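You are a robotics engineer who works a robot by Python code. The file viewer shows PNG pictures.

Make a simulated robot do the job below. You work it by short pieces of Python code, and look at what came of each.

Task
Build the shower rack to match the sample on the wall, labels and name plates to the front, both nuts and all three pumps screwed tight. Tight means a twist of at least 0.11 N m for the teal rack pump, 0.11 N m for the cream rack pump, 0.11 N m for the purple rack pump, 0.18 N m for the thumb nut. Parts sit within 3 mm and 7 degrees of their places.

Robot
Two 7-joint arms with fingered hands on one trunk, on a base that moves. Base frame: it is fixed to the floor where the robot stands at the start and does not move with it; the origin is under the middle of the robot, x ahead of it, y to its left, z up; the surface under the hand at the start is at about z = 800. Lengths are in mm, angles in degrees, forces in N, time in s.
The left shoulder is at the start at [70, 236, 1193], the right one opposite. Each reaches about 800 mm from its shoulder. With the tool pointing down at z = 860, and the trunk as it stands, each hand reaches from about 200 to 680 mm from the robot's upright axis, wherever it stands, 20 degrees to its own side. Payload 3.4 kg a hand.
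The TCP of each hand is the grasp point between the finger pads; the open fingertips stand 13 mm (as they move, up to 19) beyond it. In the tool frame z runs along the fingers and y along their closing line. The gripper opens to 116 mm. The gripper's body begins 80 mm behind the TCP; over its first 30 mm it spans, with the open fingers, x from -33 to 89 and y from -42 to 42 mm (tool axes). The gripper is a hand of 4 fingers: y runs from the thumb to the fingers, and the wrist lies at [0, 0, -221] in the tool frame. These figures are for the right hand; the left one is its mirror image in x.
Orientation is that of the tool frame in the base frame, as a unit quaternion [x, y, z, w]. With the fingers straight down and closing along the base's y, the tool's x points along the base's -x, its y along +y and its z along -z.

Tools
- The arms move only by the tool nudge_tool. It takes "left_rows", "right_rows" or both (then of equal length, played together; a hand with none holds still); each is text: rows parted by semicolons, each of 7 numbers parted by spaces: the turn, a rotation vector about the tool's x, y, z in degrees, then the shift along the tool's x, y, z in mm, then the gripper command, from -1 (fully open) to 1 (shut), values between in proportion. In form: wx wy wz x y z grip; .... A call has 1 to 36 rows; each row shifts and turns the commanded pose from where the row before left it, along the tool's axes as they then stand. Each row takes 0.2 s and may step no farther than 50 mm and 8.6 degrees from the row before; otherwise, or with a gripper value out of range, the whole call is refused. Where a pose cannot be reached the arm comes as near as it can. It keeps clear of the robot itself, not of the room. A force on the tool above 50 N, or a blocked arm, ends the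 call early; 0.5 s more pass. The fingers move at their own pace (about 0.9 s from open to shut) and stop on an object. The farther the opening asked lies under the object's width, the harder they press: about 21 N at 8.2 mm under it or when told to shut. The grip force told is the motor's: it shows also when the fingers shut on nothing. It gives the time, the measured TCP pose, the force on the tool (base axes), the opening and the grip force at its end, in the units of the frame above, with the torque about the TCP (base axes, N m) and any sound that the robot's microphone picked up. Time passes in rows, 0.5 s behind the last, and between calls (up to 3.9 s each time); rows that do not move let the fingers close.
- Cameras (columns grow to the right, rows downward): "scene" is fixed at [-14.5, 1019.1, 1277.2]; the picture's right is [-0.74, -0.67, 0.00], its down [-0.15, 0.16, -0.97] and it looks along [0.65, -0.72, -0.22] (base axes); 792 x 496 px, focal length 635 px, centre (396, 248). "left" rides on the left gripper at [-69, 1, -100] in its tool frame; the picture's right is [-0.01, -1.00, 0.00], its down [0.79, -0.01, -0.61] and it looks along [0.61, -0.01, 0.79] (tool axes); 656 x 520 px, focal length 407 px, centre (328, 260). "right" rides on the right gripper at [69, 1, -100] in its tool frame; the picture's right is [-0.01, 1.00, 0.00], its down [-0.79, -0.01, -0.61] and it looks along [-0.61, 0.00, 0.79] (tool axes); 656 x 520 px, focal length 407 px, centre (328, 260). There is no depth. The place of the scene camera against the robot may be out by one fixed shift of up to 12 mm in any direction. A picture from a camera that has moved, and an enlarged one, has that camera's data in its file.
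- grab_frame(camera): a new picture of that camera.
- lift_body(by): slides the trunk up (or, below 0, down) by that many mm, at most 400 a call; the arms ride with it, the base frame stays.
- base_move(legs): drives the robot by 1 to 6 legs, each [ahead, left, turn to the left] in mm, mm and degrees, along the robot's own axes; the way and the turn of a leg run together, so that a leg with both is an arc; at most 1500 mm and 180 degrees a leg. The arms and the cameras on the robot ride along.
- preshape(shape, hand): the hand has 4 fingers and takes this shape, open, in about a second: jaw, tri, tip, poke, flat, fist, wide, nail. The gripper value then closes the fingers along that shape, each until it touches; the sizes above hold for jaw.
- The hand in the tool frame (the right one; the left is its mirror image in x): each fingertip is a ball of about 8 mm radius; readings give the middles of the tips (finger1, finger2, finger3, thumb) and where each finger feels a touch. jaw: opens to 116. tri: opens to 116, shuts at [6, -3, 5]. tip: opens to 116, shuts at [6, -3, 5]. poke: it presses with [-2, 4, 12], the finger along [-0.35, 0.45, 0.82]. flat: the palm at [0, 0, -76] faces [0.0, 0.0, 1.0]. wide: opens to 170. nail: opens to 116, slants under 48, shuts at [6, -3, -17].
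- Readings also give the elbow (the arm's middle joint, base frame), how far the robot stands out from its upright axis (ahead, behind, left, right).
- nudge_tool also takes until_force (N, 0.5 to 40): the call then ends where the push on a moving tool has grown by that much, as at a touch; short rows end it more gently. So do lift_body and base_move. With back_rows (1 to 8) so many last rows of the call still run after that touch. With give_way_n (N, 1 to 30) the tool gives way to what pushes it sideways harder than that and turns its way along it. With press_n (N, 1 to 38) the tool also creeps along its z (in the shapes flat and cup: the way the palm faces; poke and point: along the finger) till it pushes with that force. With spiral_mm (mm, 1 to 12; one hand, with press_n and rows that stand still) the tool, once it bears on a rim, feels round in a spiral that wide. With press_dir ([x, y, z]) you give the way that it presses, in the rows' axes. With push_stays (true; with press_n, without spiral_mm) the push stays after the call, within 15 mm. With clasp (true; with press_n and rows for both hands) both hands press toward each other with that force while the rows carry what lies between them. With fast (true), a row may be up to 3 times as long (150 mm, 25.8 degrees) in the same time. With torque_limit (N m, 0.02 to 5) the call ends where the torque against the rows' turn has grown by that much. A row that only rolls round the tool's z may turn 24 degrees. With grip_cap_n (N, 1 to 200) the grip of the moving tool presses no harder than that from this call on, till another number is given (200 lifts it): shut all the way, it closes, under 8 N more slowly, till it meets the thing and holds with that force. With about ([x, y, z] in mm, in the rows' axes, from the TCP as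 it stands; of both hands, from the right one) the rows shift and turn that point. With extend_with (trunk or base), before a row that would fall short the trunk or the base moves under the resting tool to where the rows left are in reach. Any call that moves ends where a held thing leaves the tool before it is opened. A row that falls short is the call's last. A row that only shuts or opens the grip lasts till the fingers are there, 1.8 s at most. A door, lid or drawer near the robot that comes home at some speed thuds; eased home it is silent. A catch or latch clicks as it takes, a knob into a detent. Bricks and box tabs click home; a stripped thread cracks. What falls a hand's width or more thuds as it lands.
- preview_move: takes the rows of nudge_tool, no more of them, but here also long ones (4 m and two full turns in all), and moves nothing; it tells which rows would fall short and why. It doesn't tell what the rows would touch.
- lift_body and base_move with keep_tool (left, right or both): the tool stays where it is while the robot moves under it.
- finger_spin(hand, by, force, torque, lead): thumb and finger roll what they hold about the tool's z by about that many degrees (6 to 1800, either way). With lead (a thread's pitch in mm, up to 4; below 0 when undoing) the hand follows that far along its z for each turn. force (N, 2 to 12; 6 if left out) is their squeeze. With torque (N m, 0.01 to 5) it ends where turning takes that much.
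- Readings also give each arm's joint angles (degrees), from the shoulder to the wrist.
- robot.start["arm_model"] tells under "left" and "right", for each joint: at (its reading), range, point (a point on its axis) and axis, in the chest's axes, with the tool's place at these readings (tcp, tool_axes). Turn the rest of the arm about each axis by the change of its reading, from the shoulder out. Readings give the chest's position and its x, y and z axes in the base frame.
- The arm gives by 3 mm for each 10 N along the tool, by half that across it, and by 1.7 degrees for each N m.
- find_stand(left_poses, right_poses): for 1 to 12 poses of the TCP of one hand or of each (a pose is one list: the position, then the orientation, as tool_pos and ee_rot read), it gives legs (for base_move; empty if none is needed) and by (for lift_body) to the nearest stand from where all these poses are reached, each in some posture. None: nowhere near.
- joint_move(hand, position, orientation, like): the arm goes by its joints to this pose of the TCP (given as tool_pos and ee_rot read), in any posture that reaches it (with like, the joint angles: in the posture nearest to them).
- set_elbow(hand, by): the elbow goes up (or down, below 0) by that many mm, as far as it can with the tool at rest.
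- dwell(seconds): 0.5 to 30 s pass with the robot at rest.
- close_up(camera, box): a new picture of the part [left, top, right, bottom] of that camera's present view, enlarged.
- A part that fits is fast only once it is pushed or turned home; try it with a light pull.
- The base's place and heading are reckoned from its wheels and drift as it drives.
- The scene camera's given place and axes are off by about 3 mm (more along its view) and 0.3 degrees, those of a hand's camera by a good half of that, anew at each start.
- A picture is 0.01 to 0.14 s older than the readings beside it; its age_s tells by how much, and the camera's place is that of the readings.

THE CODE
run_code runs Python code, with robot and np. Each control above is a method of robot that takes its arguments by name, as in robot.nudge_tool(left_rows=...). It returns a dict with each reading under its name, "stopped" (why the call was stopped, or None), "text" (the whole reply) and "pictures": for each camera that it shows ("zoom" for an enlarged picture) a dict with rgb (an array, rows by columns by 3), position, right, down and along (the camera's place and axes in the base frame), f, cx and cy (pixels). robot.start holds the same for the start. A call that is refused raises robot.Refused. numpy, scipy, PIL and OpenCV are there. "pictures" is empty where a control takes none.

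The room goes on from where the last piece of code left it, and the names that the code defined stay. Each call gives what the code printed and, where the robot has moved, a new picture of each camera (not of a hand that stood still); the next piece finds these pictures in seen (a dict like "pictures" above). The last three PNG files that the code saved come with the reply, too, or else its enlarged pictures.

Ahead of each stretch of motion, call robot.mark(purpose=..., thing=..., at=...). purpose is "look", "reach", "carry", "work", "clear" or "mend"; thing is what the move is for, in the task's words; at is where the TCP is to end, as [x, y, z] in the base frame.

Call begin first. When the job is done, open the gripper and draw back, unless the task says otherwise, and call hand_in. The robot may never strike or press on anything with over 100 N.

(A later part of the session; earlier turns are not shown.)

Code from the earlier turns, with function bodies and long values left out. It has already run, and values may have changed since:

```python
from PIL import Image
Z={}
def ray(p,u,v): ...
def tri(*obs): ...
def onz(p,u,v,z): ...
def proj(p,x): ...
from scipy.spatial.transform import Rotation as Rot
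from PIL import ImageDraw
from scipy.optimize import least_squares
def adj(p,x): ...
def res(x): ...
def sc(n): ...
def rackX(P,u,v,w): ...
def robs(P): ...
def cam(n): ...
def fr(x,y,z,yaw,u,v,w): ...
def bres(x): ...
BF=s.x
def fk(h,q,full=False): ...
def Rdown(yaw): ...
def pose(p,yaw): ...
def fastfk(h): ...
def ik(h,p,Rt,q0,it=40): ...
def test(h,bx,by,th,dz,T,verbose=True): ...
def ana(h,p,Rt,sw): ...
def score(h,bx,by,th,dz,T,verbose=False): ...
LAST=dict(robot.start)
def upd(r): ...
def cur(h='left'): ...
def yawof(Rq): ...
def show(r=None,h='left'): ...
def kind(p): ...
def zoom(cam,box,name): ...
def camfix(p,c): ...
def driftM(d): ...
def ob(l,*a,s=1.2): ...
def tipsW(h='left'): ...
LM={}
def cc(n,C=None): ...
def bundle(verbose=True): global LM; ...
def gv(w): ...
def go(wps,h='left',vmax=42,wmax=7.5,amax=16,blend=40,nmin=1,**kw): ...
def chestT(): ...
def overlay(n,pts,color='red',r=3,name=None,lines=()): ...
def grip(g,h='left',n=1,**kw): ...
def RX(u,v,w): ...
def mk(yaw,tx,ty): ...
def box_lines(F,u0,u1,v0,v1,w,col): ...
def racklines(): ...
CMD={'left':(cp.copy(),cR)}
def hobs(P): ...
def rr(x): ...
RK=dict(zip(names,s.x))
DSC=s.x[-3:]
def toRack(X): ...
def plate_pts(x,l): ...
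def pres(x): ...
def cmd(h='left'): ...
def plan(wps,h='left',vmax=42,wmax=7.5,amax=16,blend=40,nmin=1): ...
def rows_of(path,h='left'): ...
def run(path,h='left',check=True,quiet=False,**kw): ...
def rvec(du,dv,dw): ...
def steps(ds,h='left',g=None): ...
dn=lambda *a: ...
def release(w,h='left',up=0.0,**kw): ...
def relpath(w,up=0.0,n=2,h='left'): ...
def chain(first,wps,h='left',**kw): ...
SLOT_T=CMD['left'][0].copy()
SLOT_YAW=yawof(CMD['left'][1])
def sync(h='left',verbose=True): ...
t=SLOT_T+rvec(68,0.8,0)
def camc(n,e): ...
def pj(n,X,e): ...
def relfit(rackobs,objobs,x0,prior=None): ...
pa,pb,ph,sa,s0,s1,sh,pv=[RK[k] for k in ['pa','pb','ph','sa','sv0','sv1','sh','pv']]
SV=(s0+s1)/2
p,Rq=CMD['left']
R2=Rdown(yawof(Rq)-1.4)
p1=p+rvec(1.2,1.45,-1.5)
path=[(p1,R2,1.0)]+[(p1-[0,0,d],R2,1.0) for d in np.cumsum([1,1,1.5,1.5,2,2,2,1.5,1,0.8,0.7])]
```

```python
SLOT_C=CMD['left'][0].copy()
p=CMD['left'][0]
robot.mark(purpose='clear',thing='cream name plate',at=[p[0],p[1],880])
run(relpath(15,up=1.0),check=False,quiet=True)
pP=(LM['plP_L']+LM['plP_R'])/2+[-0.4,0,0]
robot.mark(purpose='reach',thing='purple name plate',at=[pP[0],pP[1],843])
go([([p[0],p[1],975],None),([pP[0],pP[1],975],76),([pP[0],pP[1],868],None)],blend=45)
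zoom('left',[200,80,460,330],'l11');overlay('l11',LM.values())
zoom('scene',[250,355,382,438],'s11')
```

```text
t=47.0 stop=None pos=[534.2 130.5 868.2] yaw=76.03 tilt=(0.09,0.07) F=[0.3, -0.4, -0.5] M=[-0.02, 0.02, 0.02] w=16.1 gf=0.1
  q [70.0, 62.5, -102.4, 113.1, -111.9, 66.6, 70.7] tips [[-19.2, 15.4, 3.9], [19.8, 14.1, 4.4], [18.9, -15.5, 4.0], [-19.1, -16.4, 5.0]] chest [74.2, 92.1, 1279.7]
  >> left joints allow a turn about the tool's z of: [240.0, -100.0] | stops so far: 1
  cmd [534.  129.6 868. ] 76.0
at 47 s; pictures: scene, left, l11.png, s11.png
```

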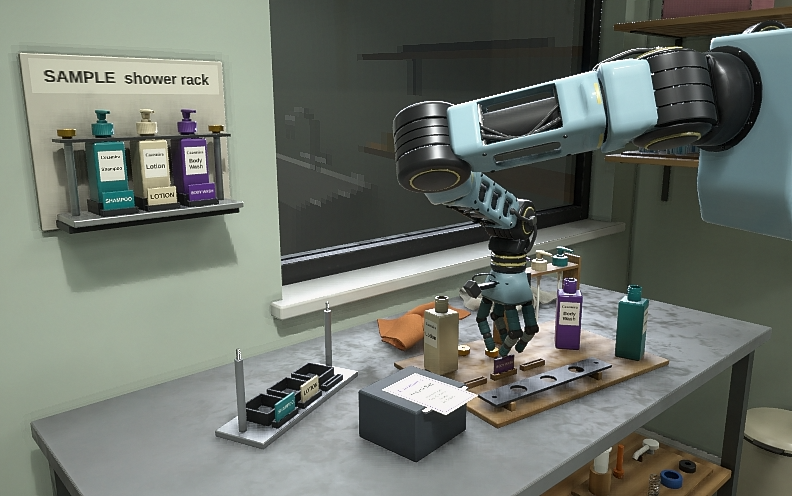

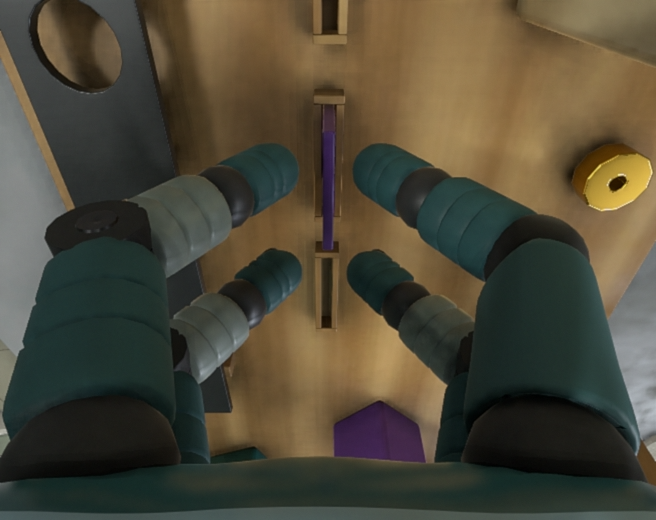

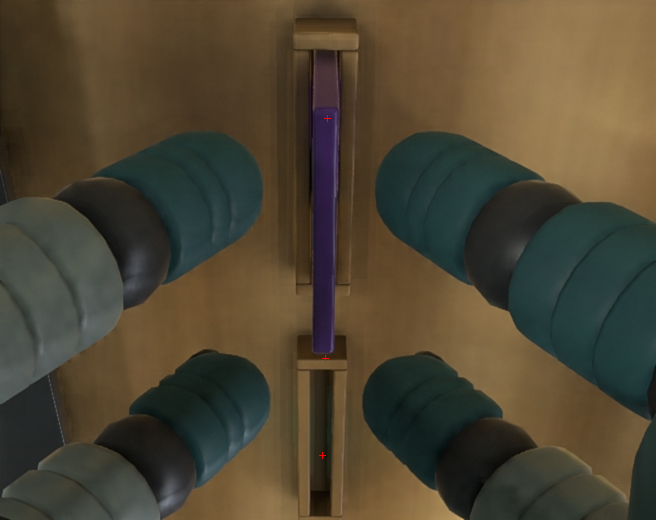

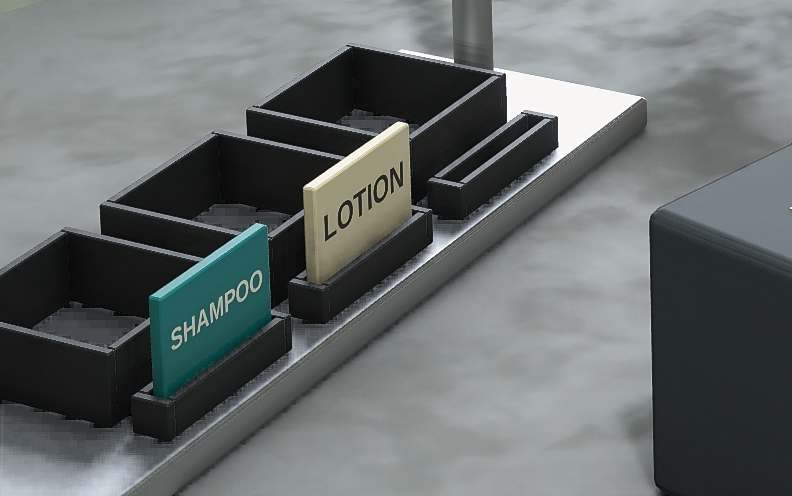

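```python
p=CMD['left'][0]
path=plan([(p+[0.5,-0.6,-24.6],None)]);path.append((path[-1][0],path[-1][1],1.0))
run(path,grip_cap_n=12)
if len(LAST.get('left_touch',[]))==4:
    p=CMD['left'][0];t=SLOT_T+rvec(136.3,0.6,0)
    robot.mark(purpose='carry',thing='purple name plate',at=[t[0],t[1],844])
    go([([p[0],p[1],870],None),([p[0],p[1],1000],78),([t[0]-15,t[1],1000],SLOT_YAW-0.8),([t[0],t[1],900],None),([t[0],t[1],858.5],None)],blend=40)
    zoom('left',[260,70,390,180],'l12');zoom('left',[230,140,430,330],'l12b');Z['l12f']=dict(robot.grab_frame(camera='left')['pictures']['left'],cam='left')
    zoom('scene',[260,345,392,428],'s12')
```

```text
t=49.3 stop=None pos=[534.3 129.5 842.9] yaw=75.94 tilt=(0.02,0.16) F=[-0.1, 0.8, -0.2] M=[0.01, 0.05, -0.02] w=1.4 gf=12.0
  q [69.3, 59.9, -105.4, 109.1, -113.0, 62.9, 70.9] tips [[-18.4, 9.5, 3.2], [18.5, 7.9, 4.3], [18.6, -6.5, 3.7], [-18.7, -5.7, 3.7]] chest [74.4, 92.0, 1279.6]
  >> left_touch: [[-19.9, 4.2, 4.2], [18.4, 1.1, 3.7], [18.9, -1.9, 3.8], [-17.8, 0.6, 3.7]] | left joints allow a turn about the tool's z of: [250.0, -100.0] | stops so far: 1
  cmd [534.5 129.  843.4] 76.0
t=53.4 stop=None pos=[730.6 354.5 858.6] yaw=106.10 tilt=(-0.09,0.07) F=[0.8, 0.2, -0.6] M=[-0.01, -0.01, -0.01] w=1.5 gf=11.8
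  q [67.2, 67.5, -97.3, 60.2, -83.0, 61.0, 36.2] tips [[-18.4, 9.5, 3.2], [18.5, 7.9, 4.3], [18.6, -6.5, 3.7], [-19.1, -5.5, 3.5]] chest [73.9, 91.7, 1278.7]
  >> left_touch: [[-18.7, 4.4, 3.4], [18.3, 1.7, 4.0], [19.4, -2.6, 4.4], [-18.0, 0.4, 5.1]] | left joints allow a turn about the tool's z of: [210.0, -130.0] | stops so far: 1
  cmd [729.1 355.7 858.5] 106.12
at 53 s; pictures: scene, left, l12.png, l12b.png, s12.png
```

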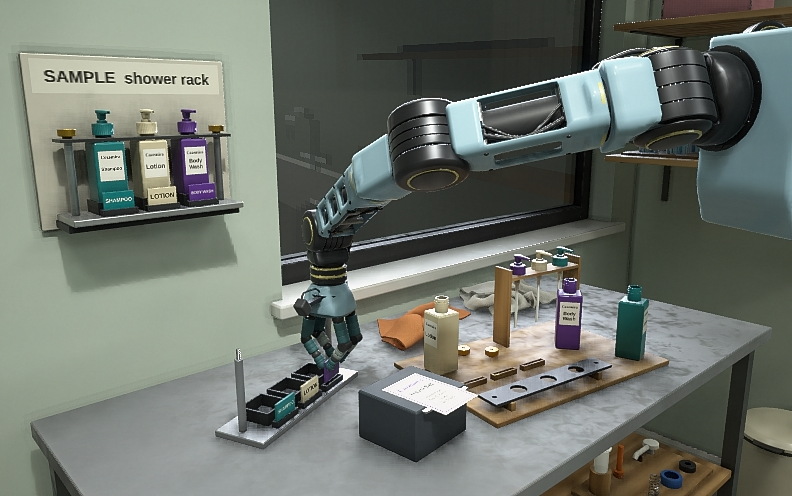

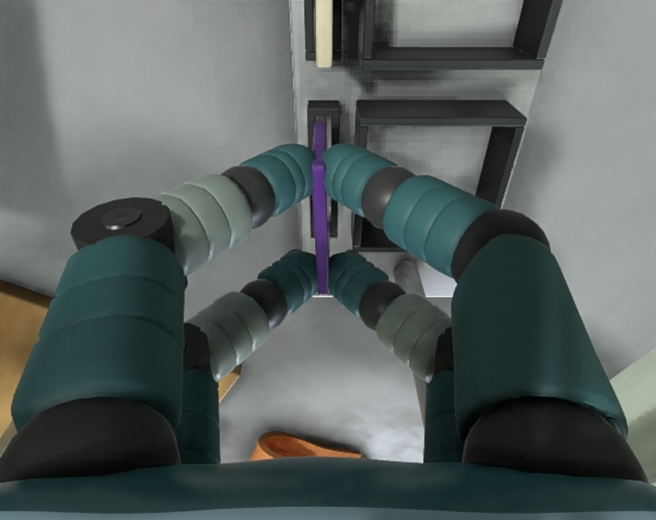

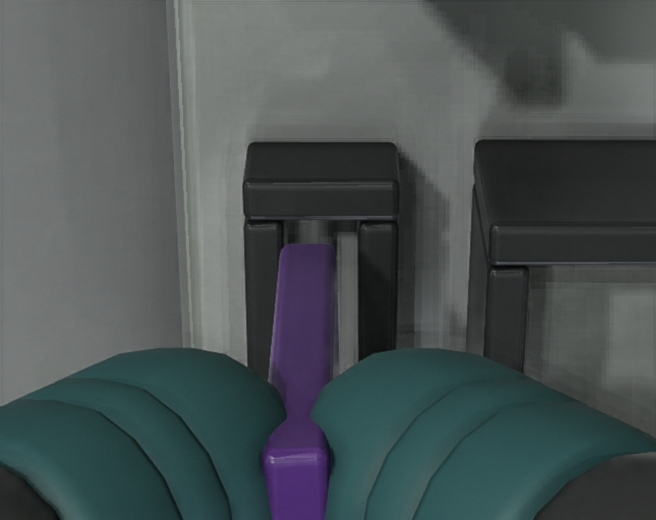

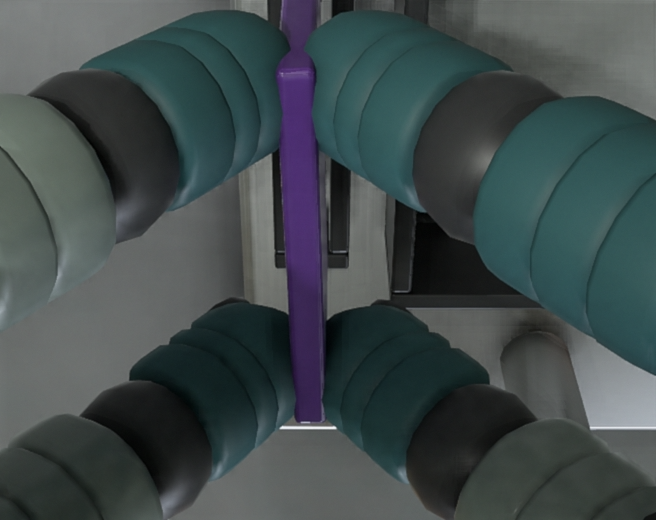

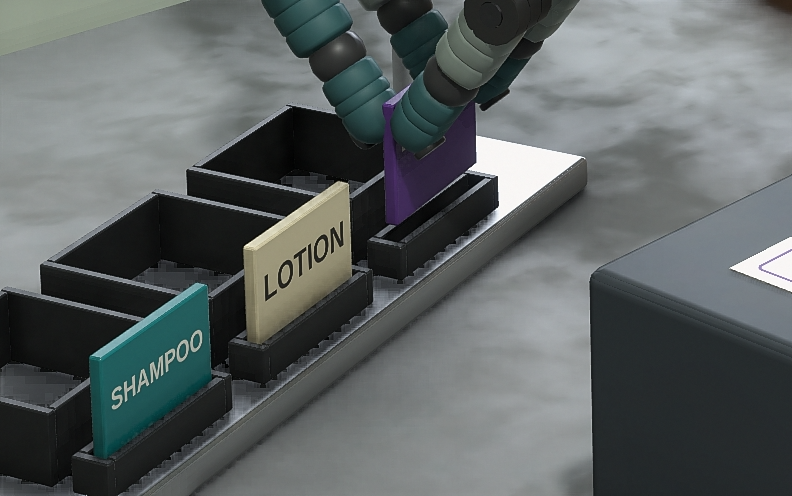

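```python
x=relfit([('l12',(68-sa,s1,sh),(243,181),2),('l12',(68-sa,s0,sh),(400,181),2),('l12',(68-sa,s1,0),(248,142),2),('l12',(68-sa,s0,0),(396,142),2),('l12',(68-pa,pv-pb,ph),(490,225),2),('l12',(68-pa,pv-pb,0),(475,140),2),('l12b',(68+sa,s0,sh),(348,267),1.5),('l12b',(68+sa,s1,sh),(276,267),1.5),('l12b',(68+pa,pv-pb,ph),(392,307),1.5)],
 [('l12',(-23,-2,0),(280,244),2),('l12',(-23,2,0),(337,244),2),('l12',(-23,0,35),(296,458),3),('l12b',(23,0,35),(309,422),1.5),('s12',(-23,-2,0),(396,226),1.5),('s12',(23,-2,0),(476,161),2),('s12',(-23,2,35),(384,105),1.5)],[68,-39,14,0,0,0])
du,dv,dy=68-x[0],SV-x[1],-x[3];print(du,dv,dy)
if abs(du)<2.5 and abs(dv)<2.5 and abs(dy)<3:
    p,Rq=CMD['left'];R2=Rdown(yawof(Rq)+dy);p1=p+rvec(du*0.85,dv-0.2,-1.5)
    path=[(p1,R2,1.0)]+[(p1-[0,0,d],R2,1.0) for d in np.cumsum([1,1,1.5,1.5,2,2,2,1.2,1,0.7,0.6])]
    r=run(path,until_force=3)
    zoom('left',[260,70,390,180],'l13')
    zoom('scene',[260,345,392,428],'s13')
```

```text
obj [67.55, -38.9, 14.63, 1.48, 0.59, 0.41] sd [0.16, 0.16, 0.29, 0.3, 0.32, 0.31] cam [0.62, 0.37, -0.54, 0.17, 0.0, 0.08]
res [-0.2  0.5 -0.3  0.6 -0.  -0.6  0.1 -0.5  0.3  1.5 -0.5  0.1  0.6 -0.6 -0.6 -0.7 -0.7 -0.7  0.5 -0.3  0.5 -0.9 -0.4 -0.4  0.6  1.8  2.1 -0.3  2.   1.5  0.3
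  0.1]
0.45083188462356816 0.18723212664946942 -1.476181425986545
t=56.6 stop=stopped in row 12 (left hand): the force on the tool changed by as much as was asked; the commanded pose now lies on the row's line, as far along as the tool got pos=[729.8 355.5 844.4] yaw=104.70 tilt=(-0.09,0.07) F=[1.1, 0.0, 0.7] M=[0.03, -0.01, 0.0] w=1.6 gf=11.8
  q [65.3, 65.6, -97.2, 57.6, -82.1, 59.4, 33.7] tips [[-18.4, 9.5, 3.2], [18.5, 7.9, 4.3], [18.6, -6.5, 3.7], [-20.0, -6.0, 4.8]] chest [74.1, 91.5, 1278.6]
  >> left_touch: [[-18.7, 4.2, 4.1], [17.5, 2.1, 3.9], [18.8, -1.7, 3.5], [-18.5, 0.2, 4.5]] | left joints allow a turn about the tool's z of: [200.0, -140.0] | stops so far: 1 | stopped in row 12 (left hand): the force on the tool changed by as much as was asked; the commanded pose now lies on the row's line, as far along as the tool got
  cmd [729.8 355.5 844.4] 104.7
at 57 s; pictures: scene, left, l13.png, s13.png
```

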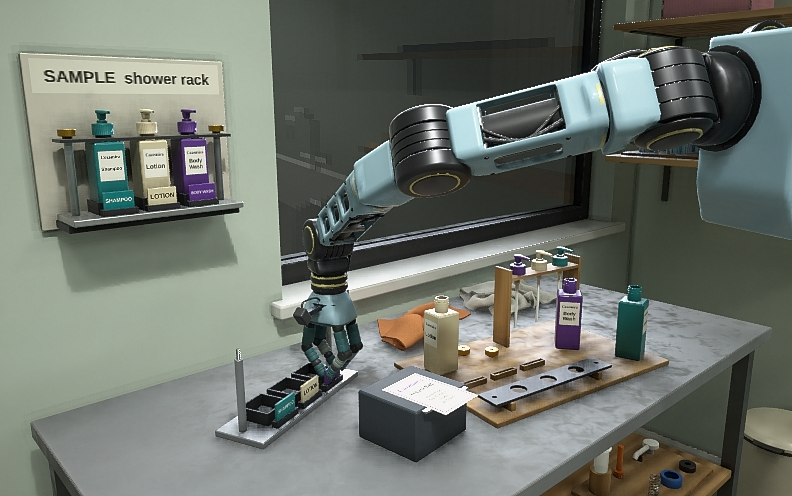

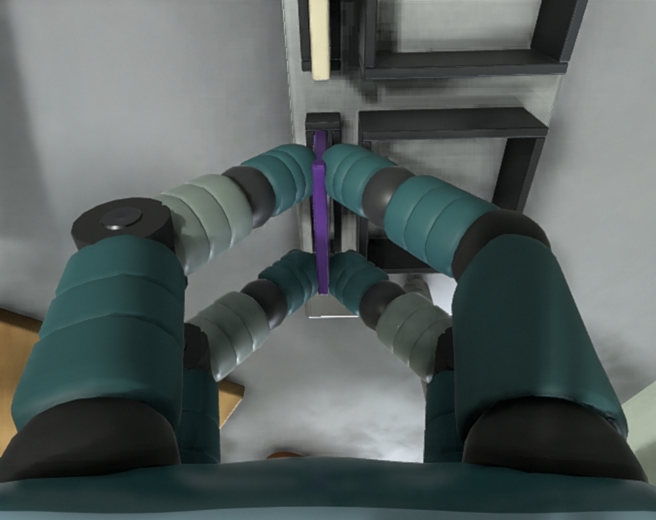

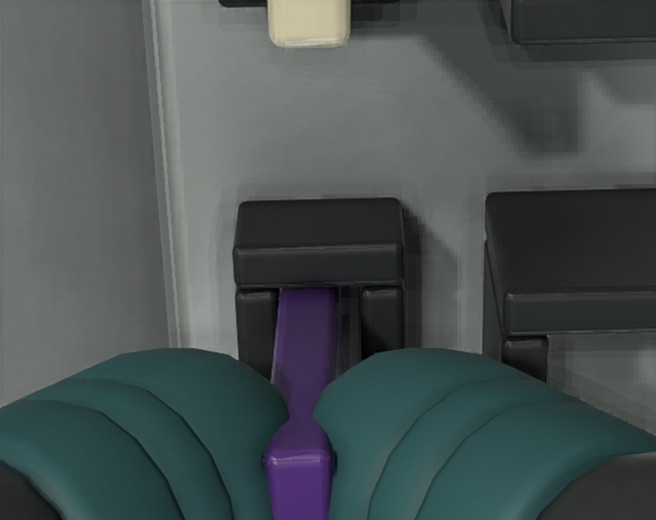

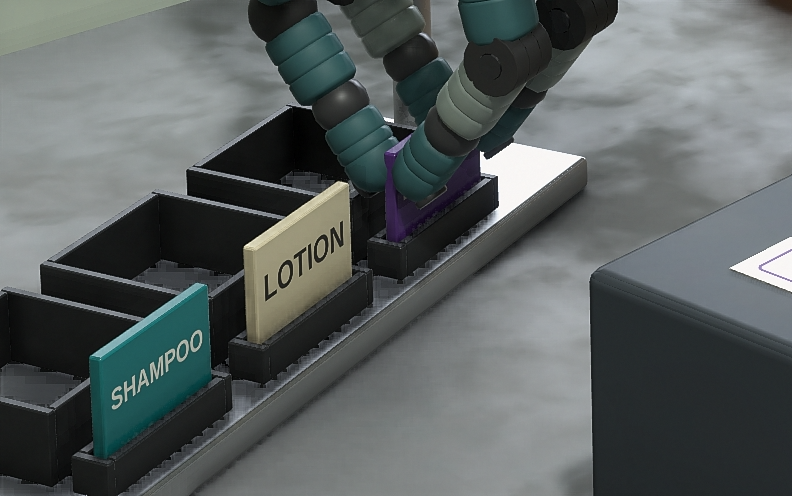

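```python
print('shelf top front L',tri((cc('t_pump'),165,232),(cc('r_pumps'),586,322)))
print('shelf bot front L',tri((cc('t_pump'),165,247),(cc('r_pumps'),585,308)))
print('shelf top front R',tri((cc('t_pump'),562,149),(cc('r1_all'),121,431),(cc('l2_b'),463,405)))
A=tri((cc('t_pump'),165,232),(cc('r_pumps'),586,322))[0];B=tri((cc('t_pump'),562,149),(cc('r1_all'),121,431),(cc('l2_b'),463,405))[0]
d=(A-B)[:2];d/=np.linalg.norm(d);nrm=np.array([d[1],-d[0]]);print('dir',np.degrees(np.arctan2(d[1],d[0])),'gap',(A-LM['neckP'])[:2]@nrm,(B-LM['neckP'])[:2]@nrm)
for k in ['nozP','nozC','nozT']: 
    v=LM[k]-LM['neckP'];a=np.radians(31);print(k,LM[k],v[0]*np.cos(a)+v[1]*np.sin(a),v[0]*np.sin(a)-v[1]*np.cos(a))
X,e=tri((cc('tips1'),604,240),(cc('l2_a'),0,0)) if False else (0,0)
cam=cc
s=least_squares(bres,BF);BF=s.x;print(np.round(BF,1))
```

```text
shelf top front L (array([600.4,   5.6, 947.5]), [0.3, 0.3])
shelf bot front L (array([599.9,   5.8, 942.4]), [0.1, 0.1])
shelf top front R (array([ 555.4, -176.6,  948.8]), [1.6, 2.1, 1.2])
dir 76.13158506821559 gap 58.25568514597384 58.25568514597385
nozP [580.9 -24.4 982.3] 77.76215107142218 -12.170218755914888
nozC [566.6 -82.3 982.2] 35.57521477640359 30.124611198831825
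nozT [ 551.7 -140.5  982.4] -7.121728519308455 72.32128690230628
[  22.5   22.9  109.9  134.2   17.4   50.7   95.5  408.3 -107.4    9.2  520.5  -74.6  -59.2  634.9  179.7 -103.1  809. ]
at 57 s; pictures: none, as the robot has not moved
```

```python
CMD['left']=sync()
p=CMD['left'][0]
robot.mark(purpose='clear',thing='purple name plate',at=[p[0],p[1],880])
run(relpath(15,up=0.7),check=False,quiet=True)
bP=np.array([520.55,-74.7]);a=np.radians(30.8);ex=np.array([np.cos(a),np.sin(a)])
g=bP-1.5*ex
robot.mark(purpose='reach',thing='purple bottle',at=[g[0],g[1],916])
go([([p[0],p[1],900],104.7),([p[0]-15,p[1],1020],None),([g[0],g[1],1020],30.8,gv(55)),([g[0],g[1],1005],None)],blend=50)
zoom('scene',[500,200,660,300],'s14')
zoom('scene',[260,345,392,428],'s14r')
Z['l14']=dict(robot.grab_frame(camera='left')['pictures']['left'],cam='left')
```

```text
sync [729.6 355.3 843.9] 104.66 [0.1, 0.13] was [729.8 355.5 844.4] 104.7 meas [729.8 355.5 844.4] 20
t=62.8 stop=None pos=[ 518.6  -75.3 1007.2] yaw=30.63 tilt=(0.08,0.14) F=[-0.3, 0.2, 0.3] M=[0.02, 0.0, 0.03] w=53.8 gf=0.1
  q [84.3, 26.9, -91.4, 93.9, -95.5, 86.3, 36.4] tips [[-19.1, 35.4, 5.0], [18.9, 35.6, 5.1], [19.4, -36.0, 4.5], [-19.2, -34.3, 4.6]] chest [74.3, 90.2, 1277.0]
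  >> left joints allow a turn about the tool's z of: [200.0, -150.0] | stops so far: 1
  cmd [ 519.3  -75.5 1005. ] 30.8
at 63 s; pictures: scene, left, s14.png, s14r.png
```

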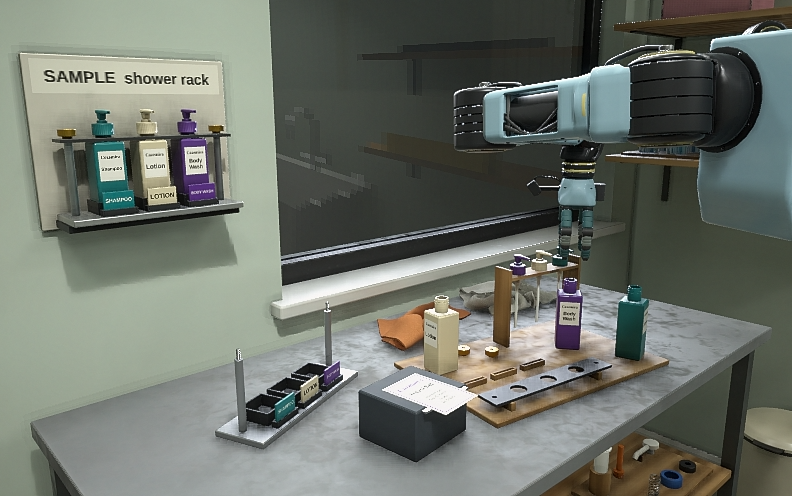

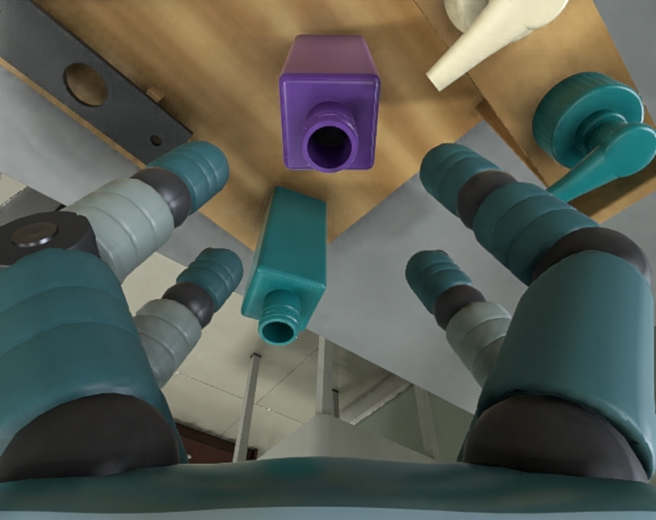

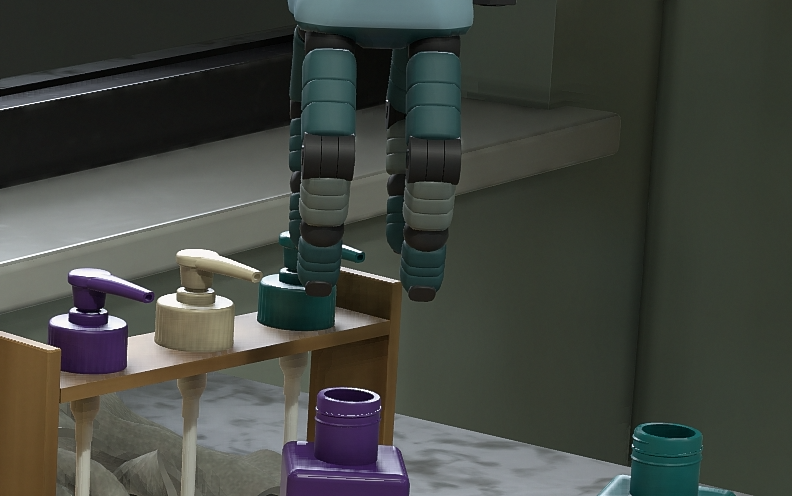

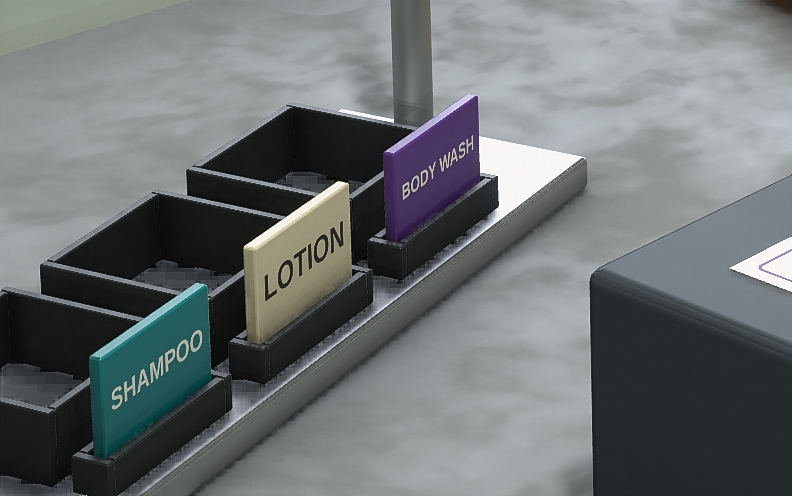

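```python
def intool(n,u,v,axis,val):
    p,Rq=cur();o,d=ray(cc(n),u,v);o=Rq.inv().apply(o-p);d=Rq.inv().apply(d);return o+d*(val-o[axis])/d[axis]
print('thumb knuckle',intool('l14',592,272,0,-20),intool('l14',592,272,2,-37),'dip',intool('l14',490,202,0,-20))
print('neck',onz(cc('l14'),329,148,943.2),'noz',onz(cc('l14'),433,84,982.2),LM['nozC'])
def bottle_lines(x,y,z,yaw,a=22.5,b=23,h=110):
    F=lambda u,v,w:fr(x,y,z,yaw,u,v,w)
    return [box_lines(F,-a,a,-b,b,0,'red'),box_lines(F,-a,a,-b,b,h,'yellow'),([F(13*np.cos(t),13*np.sin(t),134.2) for t in np.linspace(0,6.3,40)],'yellow')]
zoom('left',[240,10,480,200],'l14z');overlay('l14z',LM.values(),lines=bottle_lines(520.55,-74.7,809,-59.2))
```

```text
thumb knuckle [-20.  -50.5 -41.6] [-16.3 -54.4 -37. ] dip [-20.  -39.6 -15.1]
neck [520.2 -75.6 943.2] noz [566.1 -83.4 982.2] [566.6 -82.3 982.2]
at 63 s; pictures: l14z.png
```

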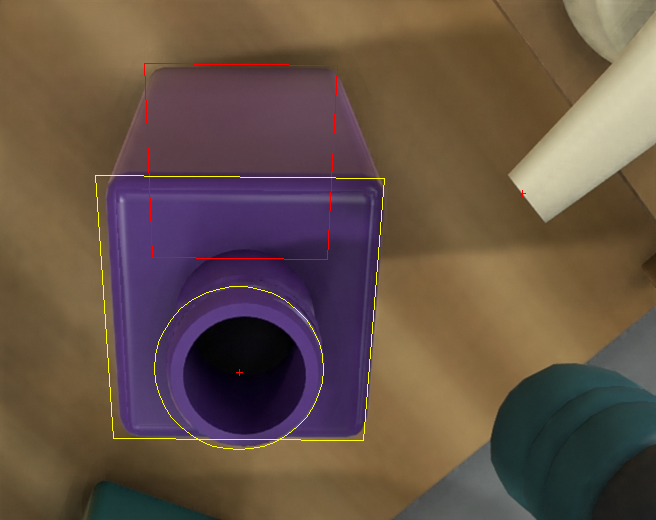

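```python
p=CMD['left'][0]
r=go([([p[0]+0.2,p[1]-0.3,915],None)],vmax=20,until_force=4)
zoom('scene',[500,230,660,360],'s15')
```

```text
t=66.9 stop=None pos=[518.5 -76.2 916.1] yaw=30.63 tilt=(0.08,0.14) F=[0.4, 0.8, 0.6] M=[-0.01, -0.01, -0.01] w=53.8 gf=0.1
  q [76.0, 24.4, -96.5, 87.8, -102.6, 77.4, 34.7] tips [[-19.1, 35.4, 5.0], [18.9, 35.6, 5.1], [19.4, -36.0, 4.5], [-19.2, -34.3, 4.6]] chest [74.4, 90.1, 1277.0]
  >> left joints allow a turn about the tool's z of: [200.0, -140.0] | stops so far: 1
  cmd [519.5 -75.8 915. ] 30.8
at 67 s; pictures: scene, left, s15.png
```

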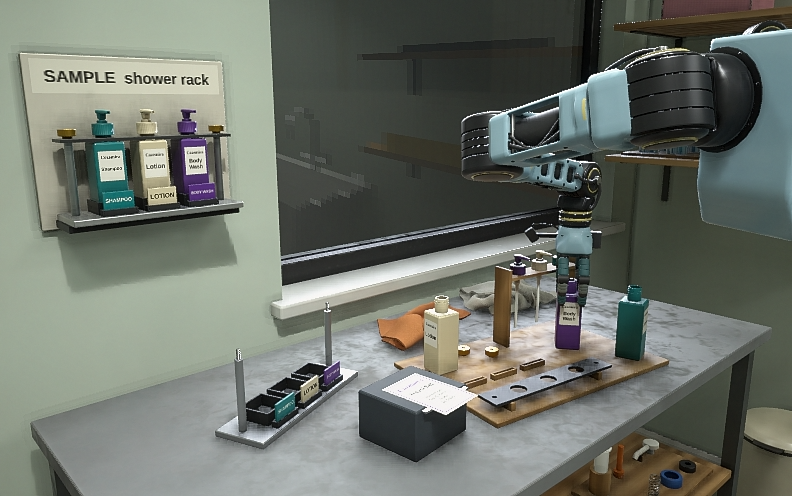

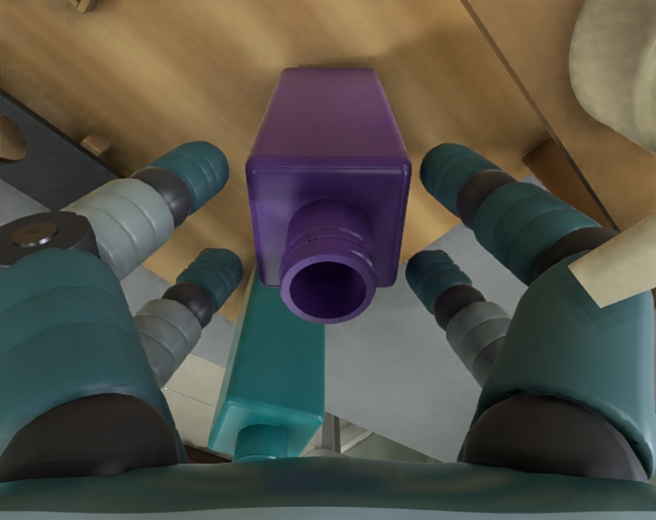

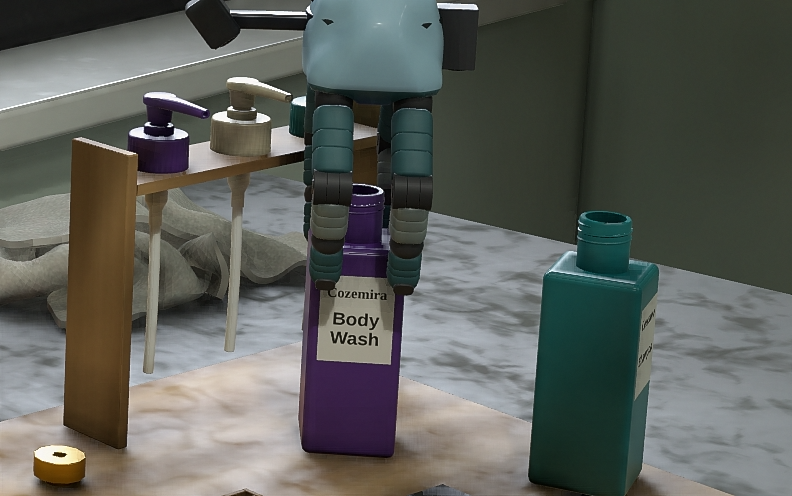

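```python
Z['l15']=dict(seen['left'],cam='left')
X=onz(cc('l15'),327.5,288,943.2);p,Rq=cur();print(X,Rq.inv().apply(X-p))
p,Rq=CMD['left'];p1=p+Rq.apply([-1.2,-0.8,0])
run([(p1,Rq,gv(48)),(p1,Rq,1.0),],grip_cap_n=14,check=False)
r=grip(1.0)
zoom('scene',[500,230,660,360],'s16')
```

```text
[521.5 -76.1 943.2] [ -2.7  -1.4 -27.1]
t=68.0 stop=None pos=[520.8 -75.4 915.9] yaw=30.63 tilt=(0.08,0.14) F=[-0.2, 0.8, -0.1] M=[0.03, 0.07, -0.04] w=41.6 gf=13.5
  q [76.0, 24.4, -96.5, 87.3, -102.6, 77.4, 34.4] tips [[-19.0, 27.8, 5.1], [18.9, 27.6, 4.6], [19.3, -28.1, 3.8], [-19.3, -27.9, 5.0]] chest [74.4, 90.1, 1277.0]
  >> left_touch: [[-18.9, 23.4, 4.1], [18.0, 22.5, 4.8], [17.5, -22.7, 3.7], [-18.9, -22.9, 4.3]] | left joints allow a turn about the tool's z of: [200.0, -140.0] | stops so far: 1
  cmd [520.9 -75.8 915. ] 30.8
t=68.3 stop=None pos=[520.8 -75.4 916. ] yaw=30.63 tilt=(0.08,0.14) F=[-0.5, -1.0, -0.6] M=[0.01, -0.02, -0.01] w=41.6 gf=14.3
  q [76.0, 24.4, -96.5, 87.3, -102.6, 77.4, 34.4] tips [[-19.0, 27.8, 5.1], [18.9, 27.6, 4.6], [19.3, -28.1, 3.8], [-19.3, -27.9, 5.0]] chest [74.3, 90.1, 1277.0]
  >> left_mean force: [0.35, -0.26, -0.12] | left_touch: [[-18.9, 22.6, 3.9], [18.5, 23.1, 4.3], [18.5, -21.9, 4.1], [-18.9, -22.4, 3.7]] | right_mean force: [-0.26, -0.22, 0.26] | left joints allow a turn about the tool's z of: [200.0, -140.0] | stops so far: 1
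at 68 s; pictures: scene, left, s16.png
```

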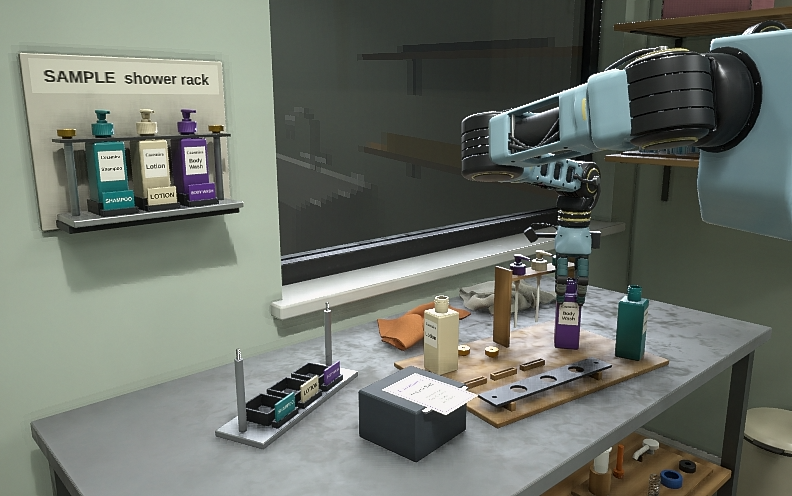

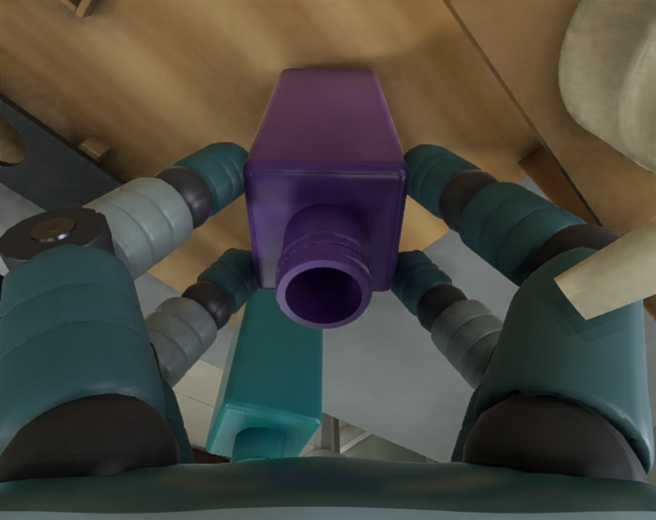

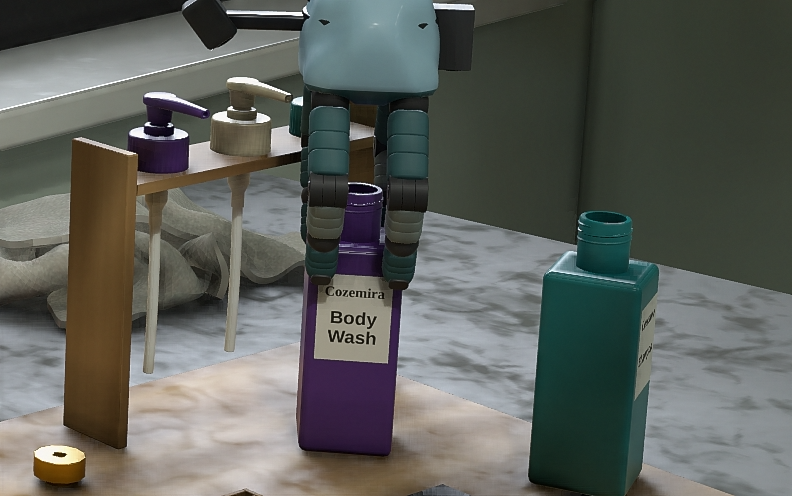

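```python
p,Rq=CMD['left'];t=RX(68,pv,0)+[-0.5,0,0]
robot.mark(purpose='carry',thing='purple bottle',at=[t[0],t[1],916])
go([(p+[-2,0.5,25],None),(p+[-14,8,110],None),([535,50,1085],45),([t[0],t[1],1085],106.6),([t[0],t[1],942],None)],blend=45,vmax=38)
Z['l17f']=dict(robot.grab_frame(camera='left')['pictures']['left'],cam='left')
zoom('left',[245,20,410,150],'l17')
zoom('scene',[260,335,392,418],'s17')
```

```text
t=73.6 stop=None pos=[766.7 369.4 942.2] yaw=106.67 tilt=(-0.23,-0.12) F=[-0.1, -0.1, -0.3] M=[-0.04, -0.02, 0.02] w=41.6 gf=14.1
  q [73.5, 67.1, -88.6, 53.7, -86.8, 75.0, 31.3] tips [[-19.0, 27.8, 5.1], [18.9, 27.6, 4.6], [19.3, -28.1, 3.8], [-19.3, -27.9, 5.0]] chest [74.6, 92.6, 1278.8]
  >> left_touch: [[-18.6, 23.2, 3.7], [17.8, 23.0, 5.1], [18.6, -22.2, 4.2], [-19.4, -23.1, 3.6]] | left joints allow a turn about the tool's z of: [200.0, -140.0] | stops so far: 1
  cmd [767.  366.8 942. ] 106.6
at 74 s; pictures: scene, left, l17.png, s17.png
```

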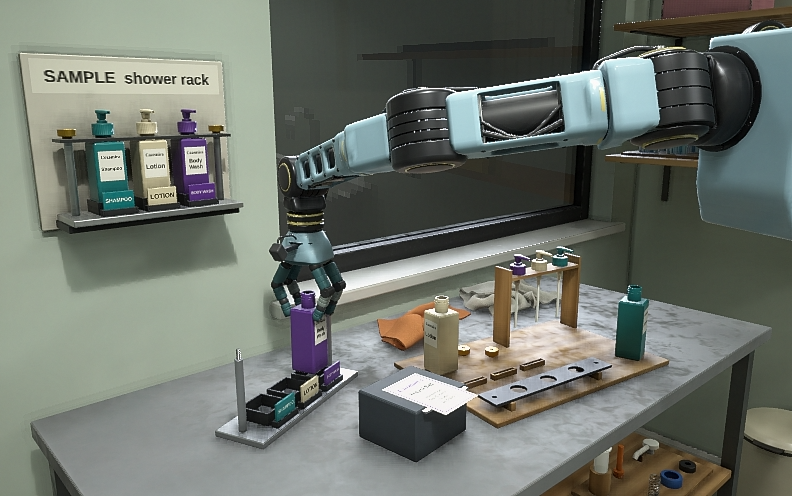

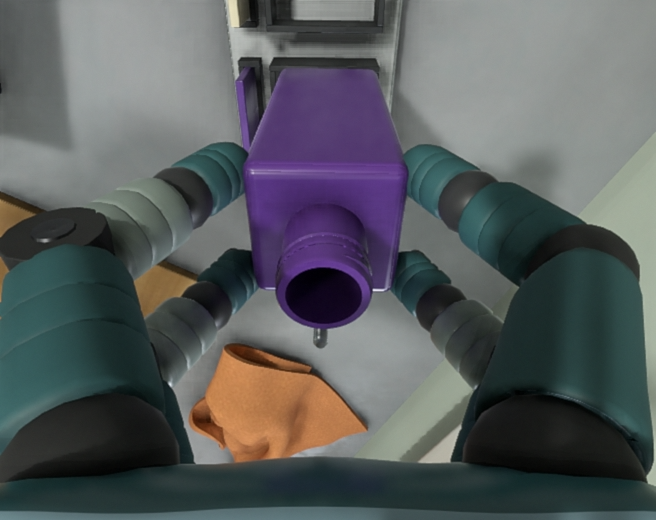

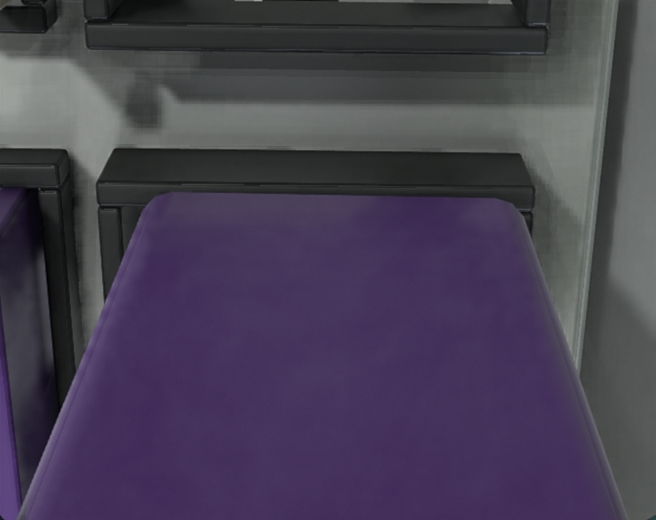

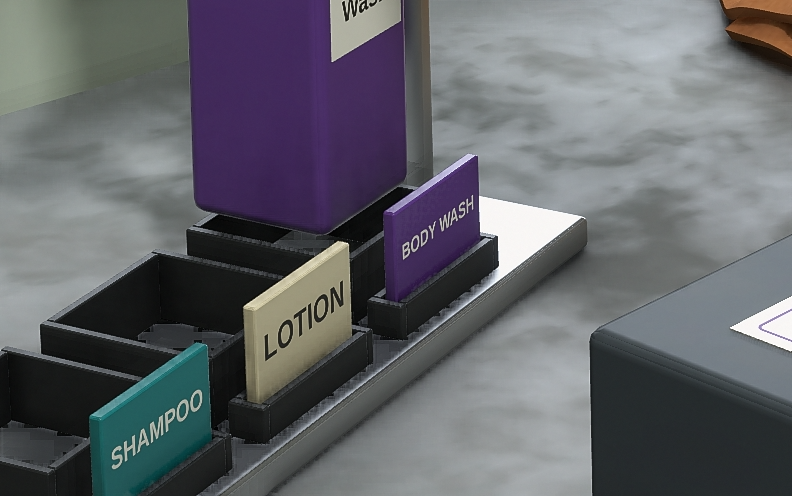

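```python
from scipy.ndimage import map_coordinates, gaussian_filter
def edge(n,u,v,nd,rng=5,avg=5):
    im=Z[n].setdefault('g',gaussian_filter(Z[n]['rgb'].astype(float),(1,1,0)));nd=np.array(nd,float);nd/=np.linalg.norm(nd);tg=np.array([-nd[1],nd[0]])
    s=np.arange(-rng,rng+.01,.25);t=np.arange(-avg,avg+1)
    P=np.array([u,v])+s[:,None,None]*nd+t[None,:,None]*tg-0.5
    pr=np.stack([map_coordinates(im[...,c],[P[...,1],P[...,0]],order=1,mode='nearest').mean(1) for c in range(3)],1)
    pr=np.c_[pr.mean(1)*0.7,(pr-pr.mean(1,keepdims=True))*1.5]
    g=np.linalg.norm(pr[4:]-pr[:-4],axis=1);i=g.argmax()+2
    return np.array([u,v])+s[i]*nd
def sil_segs(q,F,a,b,h,r):
    """outline edges of a rounded box as seen from camera q: name -> (P0,P1) on the surface"""
    a,b=a-r,b-r;E={'LF':((-a,-b,r),(-a,-b,h-r)),'LB':((-a,b,r),(-a,b,h-r)),'RF':((a,-b,r),(a,-b,h-r)),'RB':((a,b,r),(a,b,h-r)),
       'bL':((-a,-b,r),(-a,b,r)),'bF':((-a,-b,r),(a,-b,r)),'tR':((a,-b,h-r),(a,b,h-r)),'tF':((-a,-b,h-r),(a,-b,h-r)),'tB':((-a,b,h-r),(a,b,h-r))}
    out={};C=F(0,0,h/2)
    for k,(A,B) in E.items():
        A,B=F(*A),F(*B);n=np.cross(B-A,A-q['position']);n/=np.linalg.norm(n)
        if n@(A-C)<0:n=-n
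        out[k]=(A+r*n,B+r*n)
    return out
BD=dict(a=22.6,b=22.6,h=110,r=3.0)
def botfit(rackobs,spec,x0,pts=(),free=False,draw=True,rng=(12,5,3)):
    """spec: (pic, edge name, fractions)"""
    x=np.array(list(x0)+[0]*6+[BD['a'],BD['b'],BD['r']],float)
    def Fof(x,n):
        Rm=Rot.from_euler('zxy',x[3:6],degrees=True);d=DSC if kind(Z[n])=='scene' else 0
        return lambda u,v,w:RX(*(x[:3]+Rm.apply([u,v,w])))+d
    def segs(x,n): 
        q=camc(n,x[6:12]);return {k:(proj(q,A),proj(q,B),A,B) for k,(A,B) in sil_segs(q,Fof(x,n),x[12],x[13],BD['h'],x[14]).items()}
    pics=sorted({s[0] for s in spec})
    def fit(M):
        def f(x):
            e=x[6:12];r=[(pj(n,RX(*l),e)-uv)/sg for n,l,uv,sg in rackobs];SG={n:segs(x,n) for n in pics}
            r+=[(proj(camc(n,e),Fof(x,n)(*l))-uv)/sg for n,l,uv,sg in pts]
            for n,k,uv in M:
                A,B=SG[n][k][:2];t=(B-A)/np.linalg.norm(B-A);r.append([((uv-A)@[-t[1],t[0]])/1.2])
            r+=[e/[.8,.8,.8,.2,.2,.2],x[4:6]/2,(x[12:]-[BD['a'],BD['b'],BD['r']])/(0.6 if free else 0.02),[(x[2]-x0[2])/0.7]]
            return np.concatenate(r)
        return least_squares(f,x,loss='soft_l1')
    for R_ in rng:
        M=[]
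        for n,k,fs in spec:
            q=camc(n,x[6:12]);a_,b_,A,B=segs(x,n)[k];t=(b_-a_)/np.linalg.norm(b_-a_)
            for f_ in fs:
                uv=proj(q,A+(B-A)*f_);H,W=Z[n]['rgb'].shape[:2]
                if 3<uv[0]<W-3 and 3<uv[1]<H-3: M.append((n,k,edge(n,*uv,[-t[1],t[0]],rng=R_ if Z[n]['f']>600 else R_/2.5,avg=5 if Z[n]['f']>600 else 2)))
        s=fit(M);x=s.x
    C=np.linalg.inv(s.jac.T@s.jac)
    print('obj',np.round(x[:6],2).tolist(),'sd',np.round(np.sqrt(np.diag(C))[:6],2).tolist(),'cam',np.round(x[6:12],2).tolist(),'dims',np.round(x[12:],2).tolist());print('res',s.fun[:-12])
    if draw:
        for n in pics:
            im=Image.fromarray(Z[n]['rgb']).copy();d=ImageDraw.Draw(im)
            for m,k,uv in M:
                if m==n: d.ellipse([uv[0]-2.5,uv[1]-2.5,uv[0]+1.5,uv[1]+1.5],outline='red')
            for m,k,fs in spec:
                if m==n: A,B=segs(x,n)[k][:2];d.line([tuple(A-.5),tuple(B-.5)],fill='yellow')
            im.save('f_'+n+'.png')
    return x
RO=[('l17',(68-pa,pv-pb,ph),(96,182),1.5),('l17',(68-pa,pv+pb,ph),(535,187),1.5),('l17',(68-pa,pv-pb,0),(114,148),1.5),('l17',(68-pa,pv+pb,0),(521,154),1.5),('l17',(pa,pv-pb,ph),(86,49),1.5),('l17',(pa,pv+pb,ph),(546,54),1.5)]
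x=botfit(RO,[('l17','bL',[.1,.3,.5,.7,.9]),('l17','LF',[.05,.2,.4,.6]),('l17','LB',[.1,.2,.4,.6]),('s17','LB',[.05,.2,.4]),('s17','RF',[.05,.2,.35]),('s17','bL',[.2,.5,.8]),('s17','bF',[.2,.4,.6]),('l17f','tR',[.1,.9]),('l17f','tF',[.6,.8]),('l17f','tB',[.6,.8])],[64.5,1.2,26,0,0,0],pts=[('l17f',(0,0,134.2),(323,294),1)],free=True)
```

```text
obj [62.96, 2.01, 26.05, -0.06, 0.38, 0.22] sd [0.26, 0.15, 0.26, 0.32, 0.17, 0.26] cam [0.02, 0.58, -1.53, -0.13, -0.03, -0.08] dims [22.2, 22.78, 2.72]
res [-0.4  1.5  0.5  2.2 -0.5  0.6 -0.1  0.4 -0.5 -5.6  1.  -4.5  0.4 -0.3  0.   0.  -0.2  0.   0.4  0.   0.2 -0.2  0.3  0.3  0.   0.1 -0.8 -0.4  0.   0.4 -0.1
 -0.6 -0.6  0.   2.1 -1.5  0.2  0.2  0.4  0.4  0.  -0.6 -0.   0.4  0.2]
at 74 s; pictures: f_l17.png, f_l17f.png, f_s17.png
```

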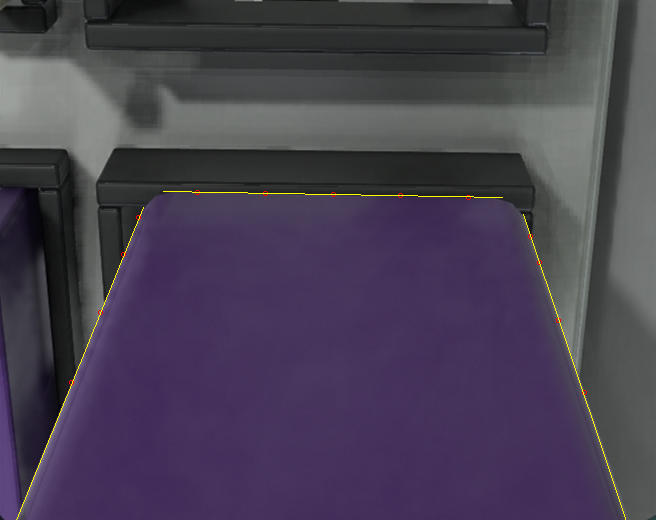

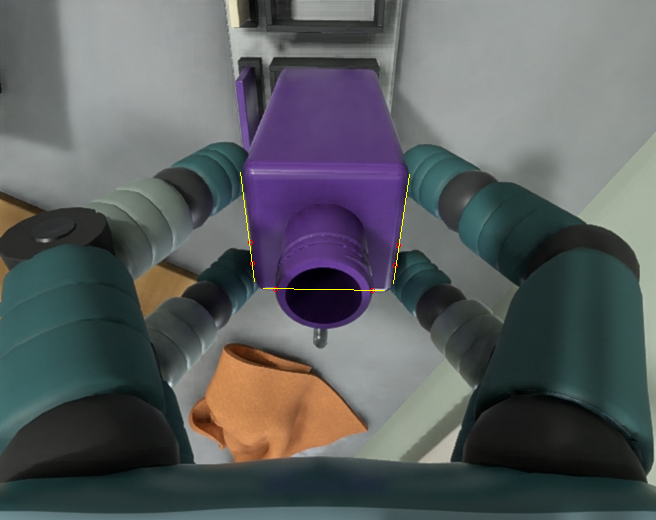

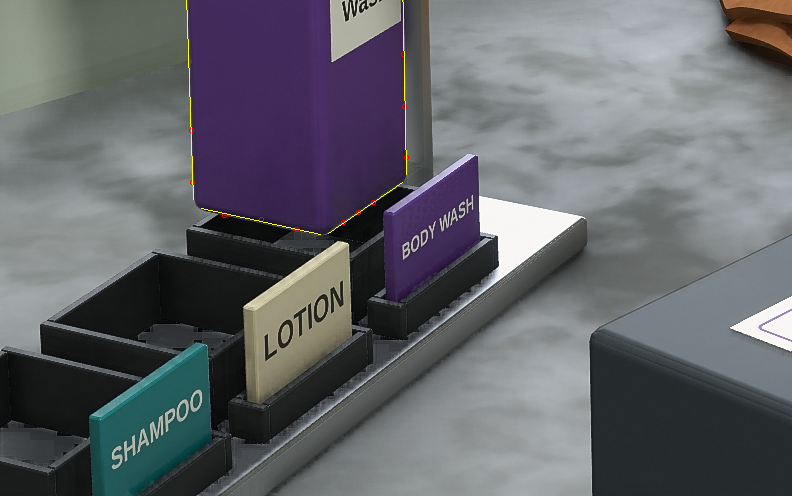

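```python
BD.update(a=22.3,b=22.8,r=2.8)
p,Rq=CMD['left']
go([(p+rvec(4.7,-2.1,-3.5),None)],nmin=2)
Z['l18f']=dict(robot.grab_frame(camera='left')['pictures']['left'],cam='left')
zoom('left',[245,20,410,150],'l18')
zoom('scene',[260,335,392,418],'s18')
```

```text
t=75.2 stop=None pos=[766.8 363.6 938.4] yaw=106.67 tilt=(-0.23,-0.12) F=[-0.6, -1.1, -0.6] M=[0.01, 0.01, 0.04] w=41.6 gf=13.7
  q [73.1, 66.8, -88.7, 54.5, -87.1, 74.6, 32.6] tips [[-19.0, 27.8, 5.1], [18.9, 27.6, 4.6], [19.3, -28.1, 3.8], [-19.3, -27.9, 5.0]] chest [74.7, 92.5, 1278.8]
  >> left_touch: [[-18.8, 23.1, 4.4], [18.5, 23.2, 4.8], [17.7, -22.8, 3.9], [-19.3, -23.4, 3.3]] | left joints allow a turn about the tool's z of: [200.0, -140.0] | stops so far: 1
  cmd [766.3 361.7 938.5] 106.6
at 75 s; pictures: scene, left, l18.png, s18.png
```

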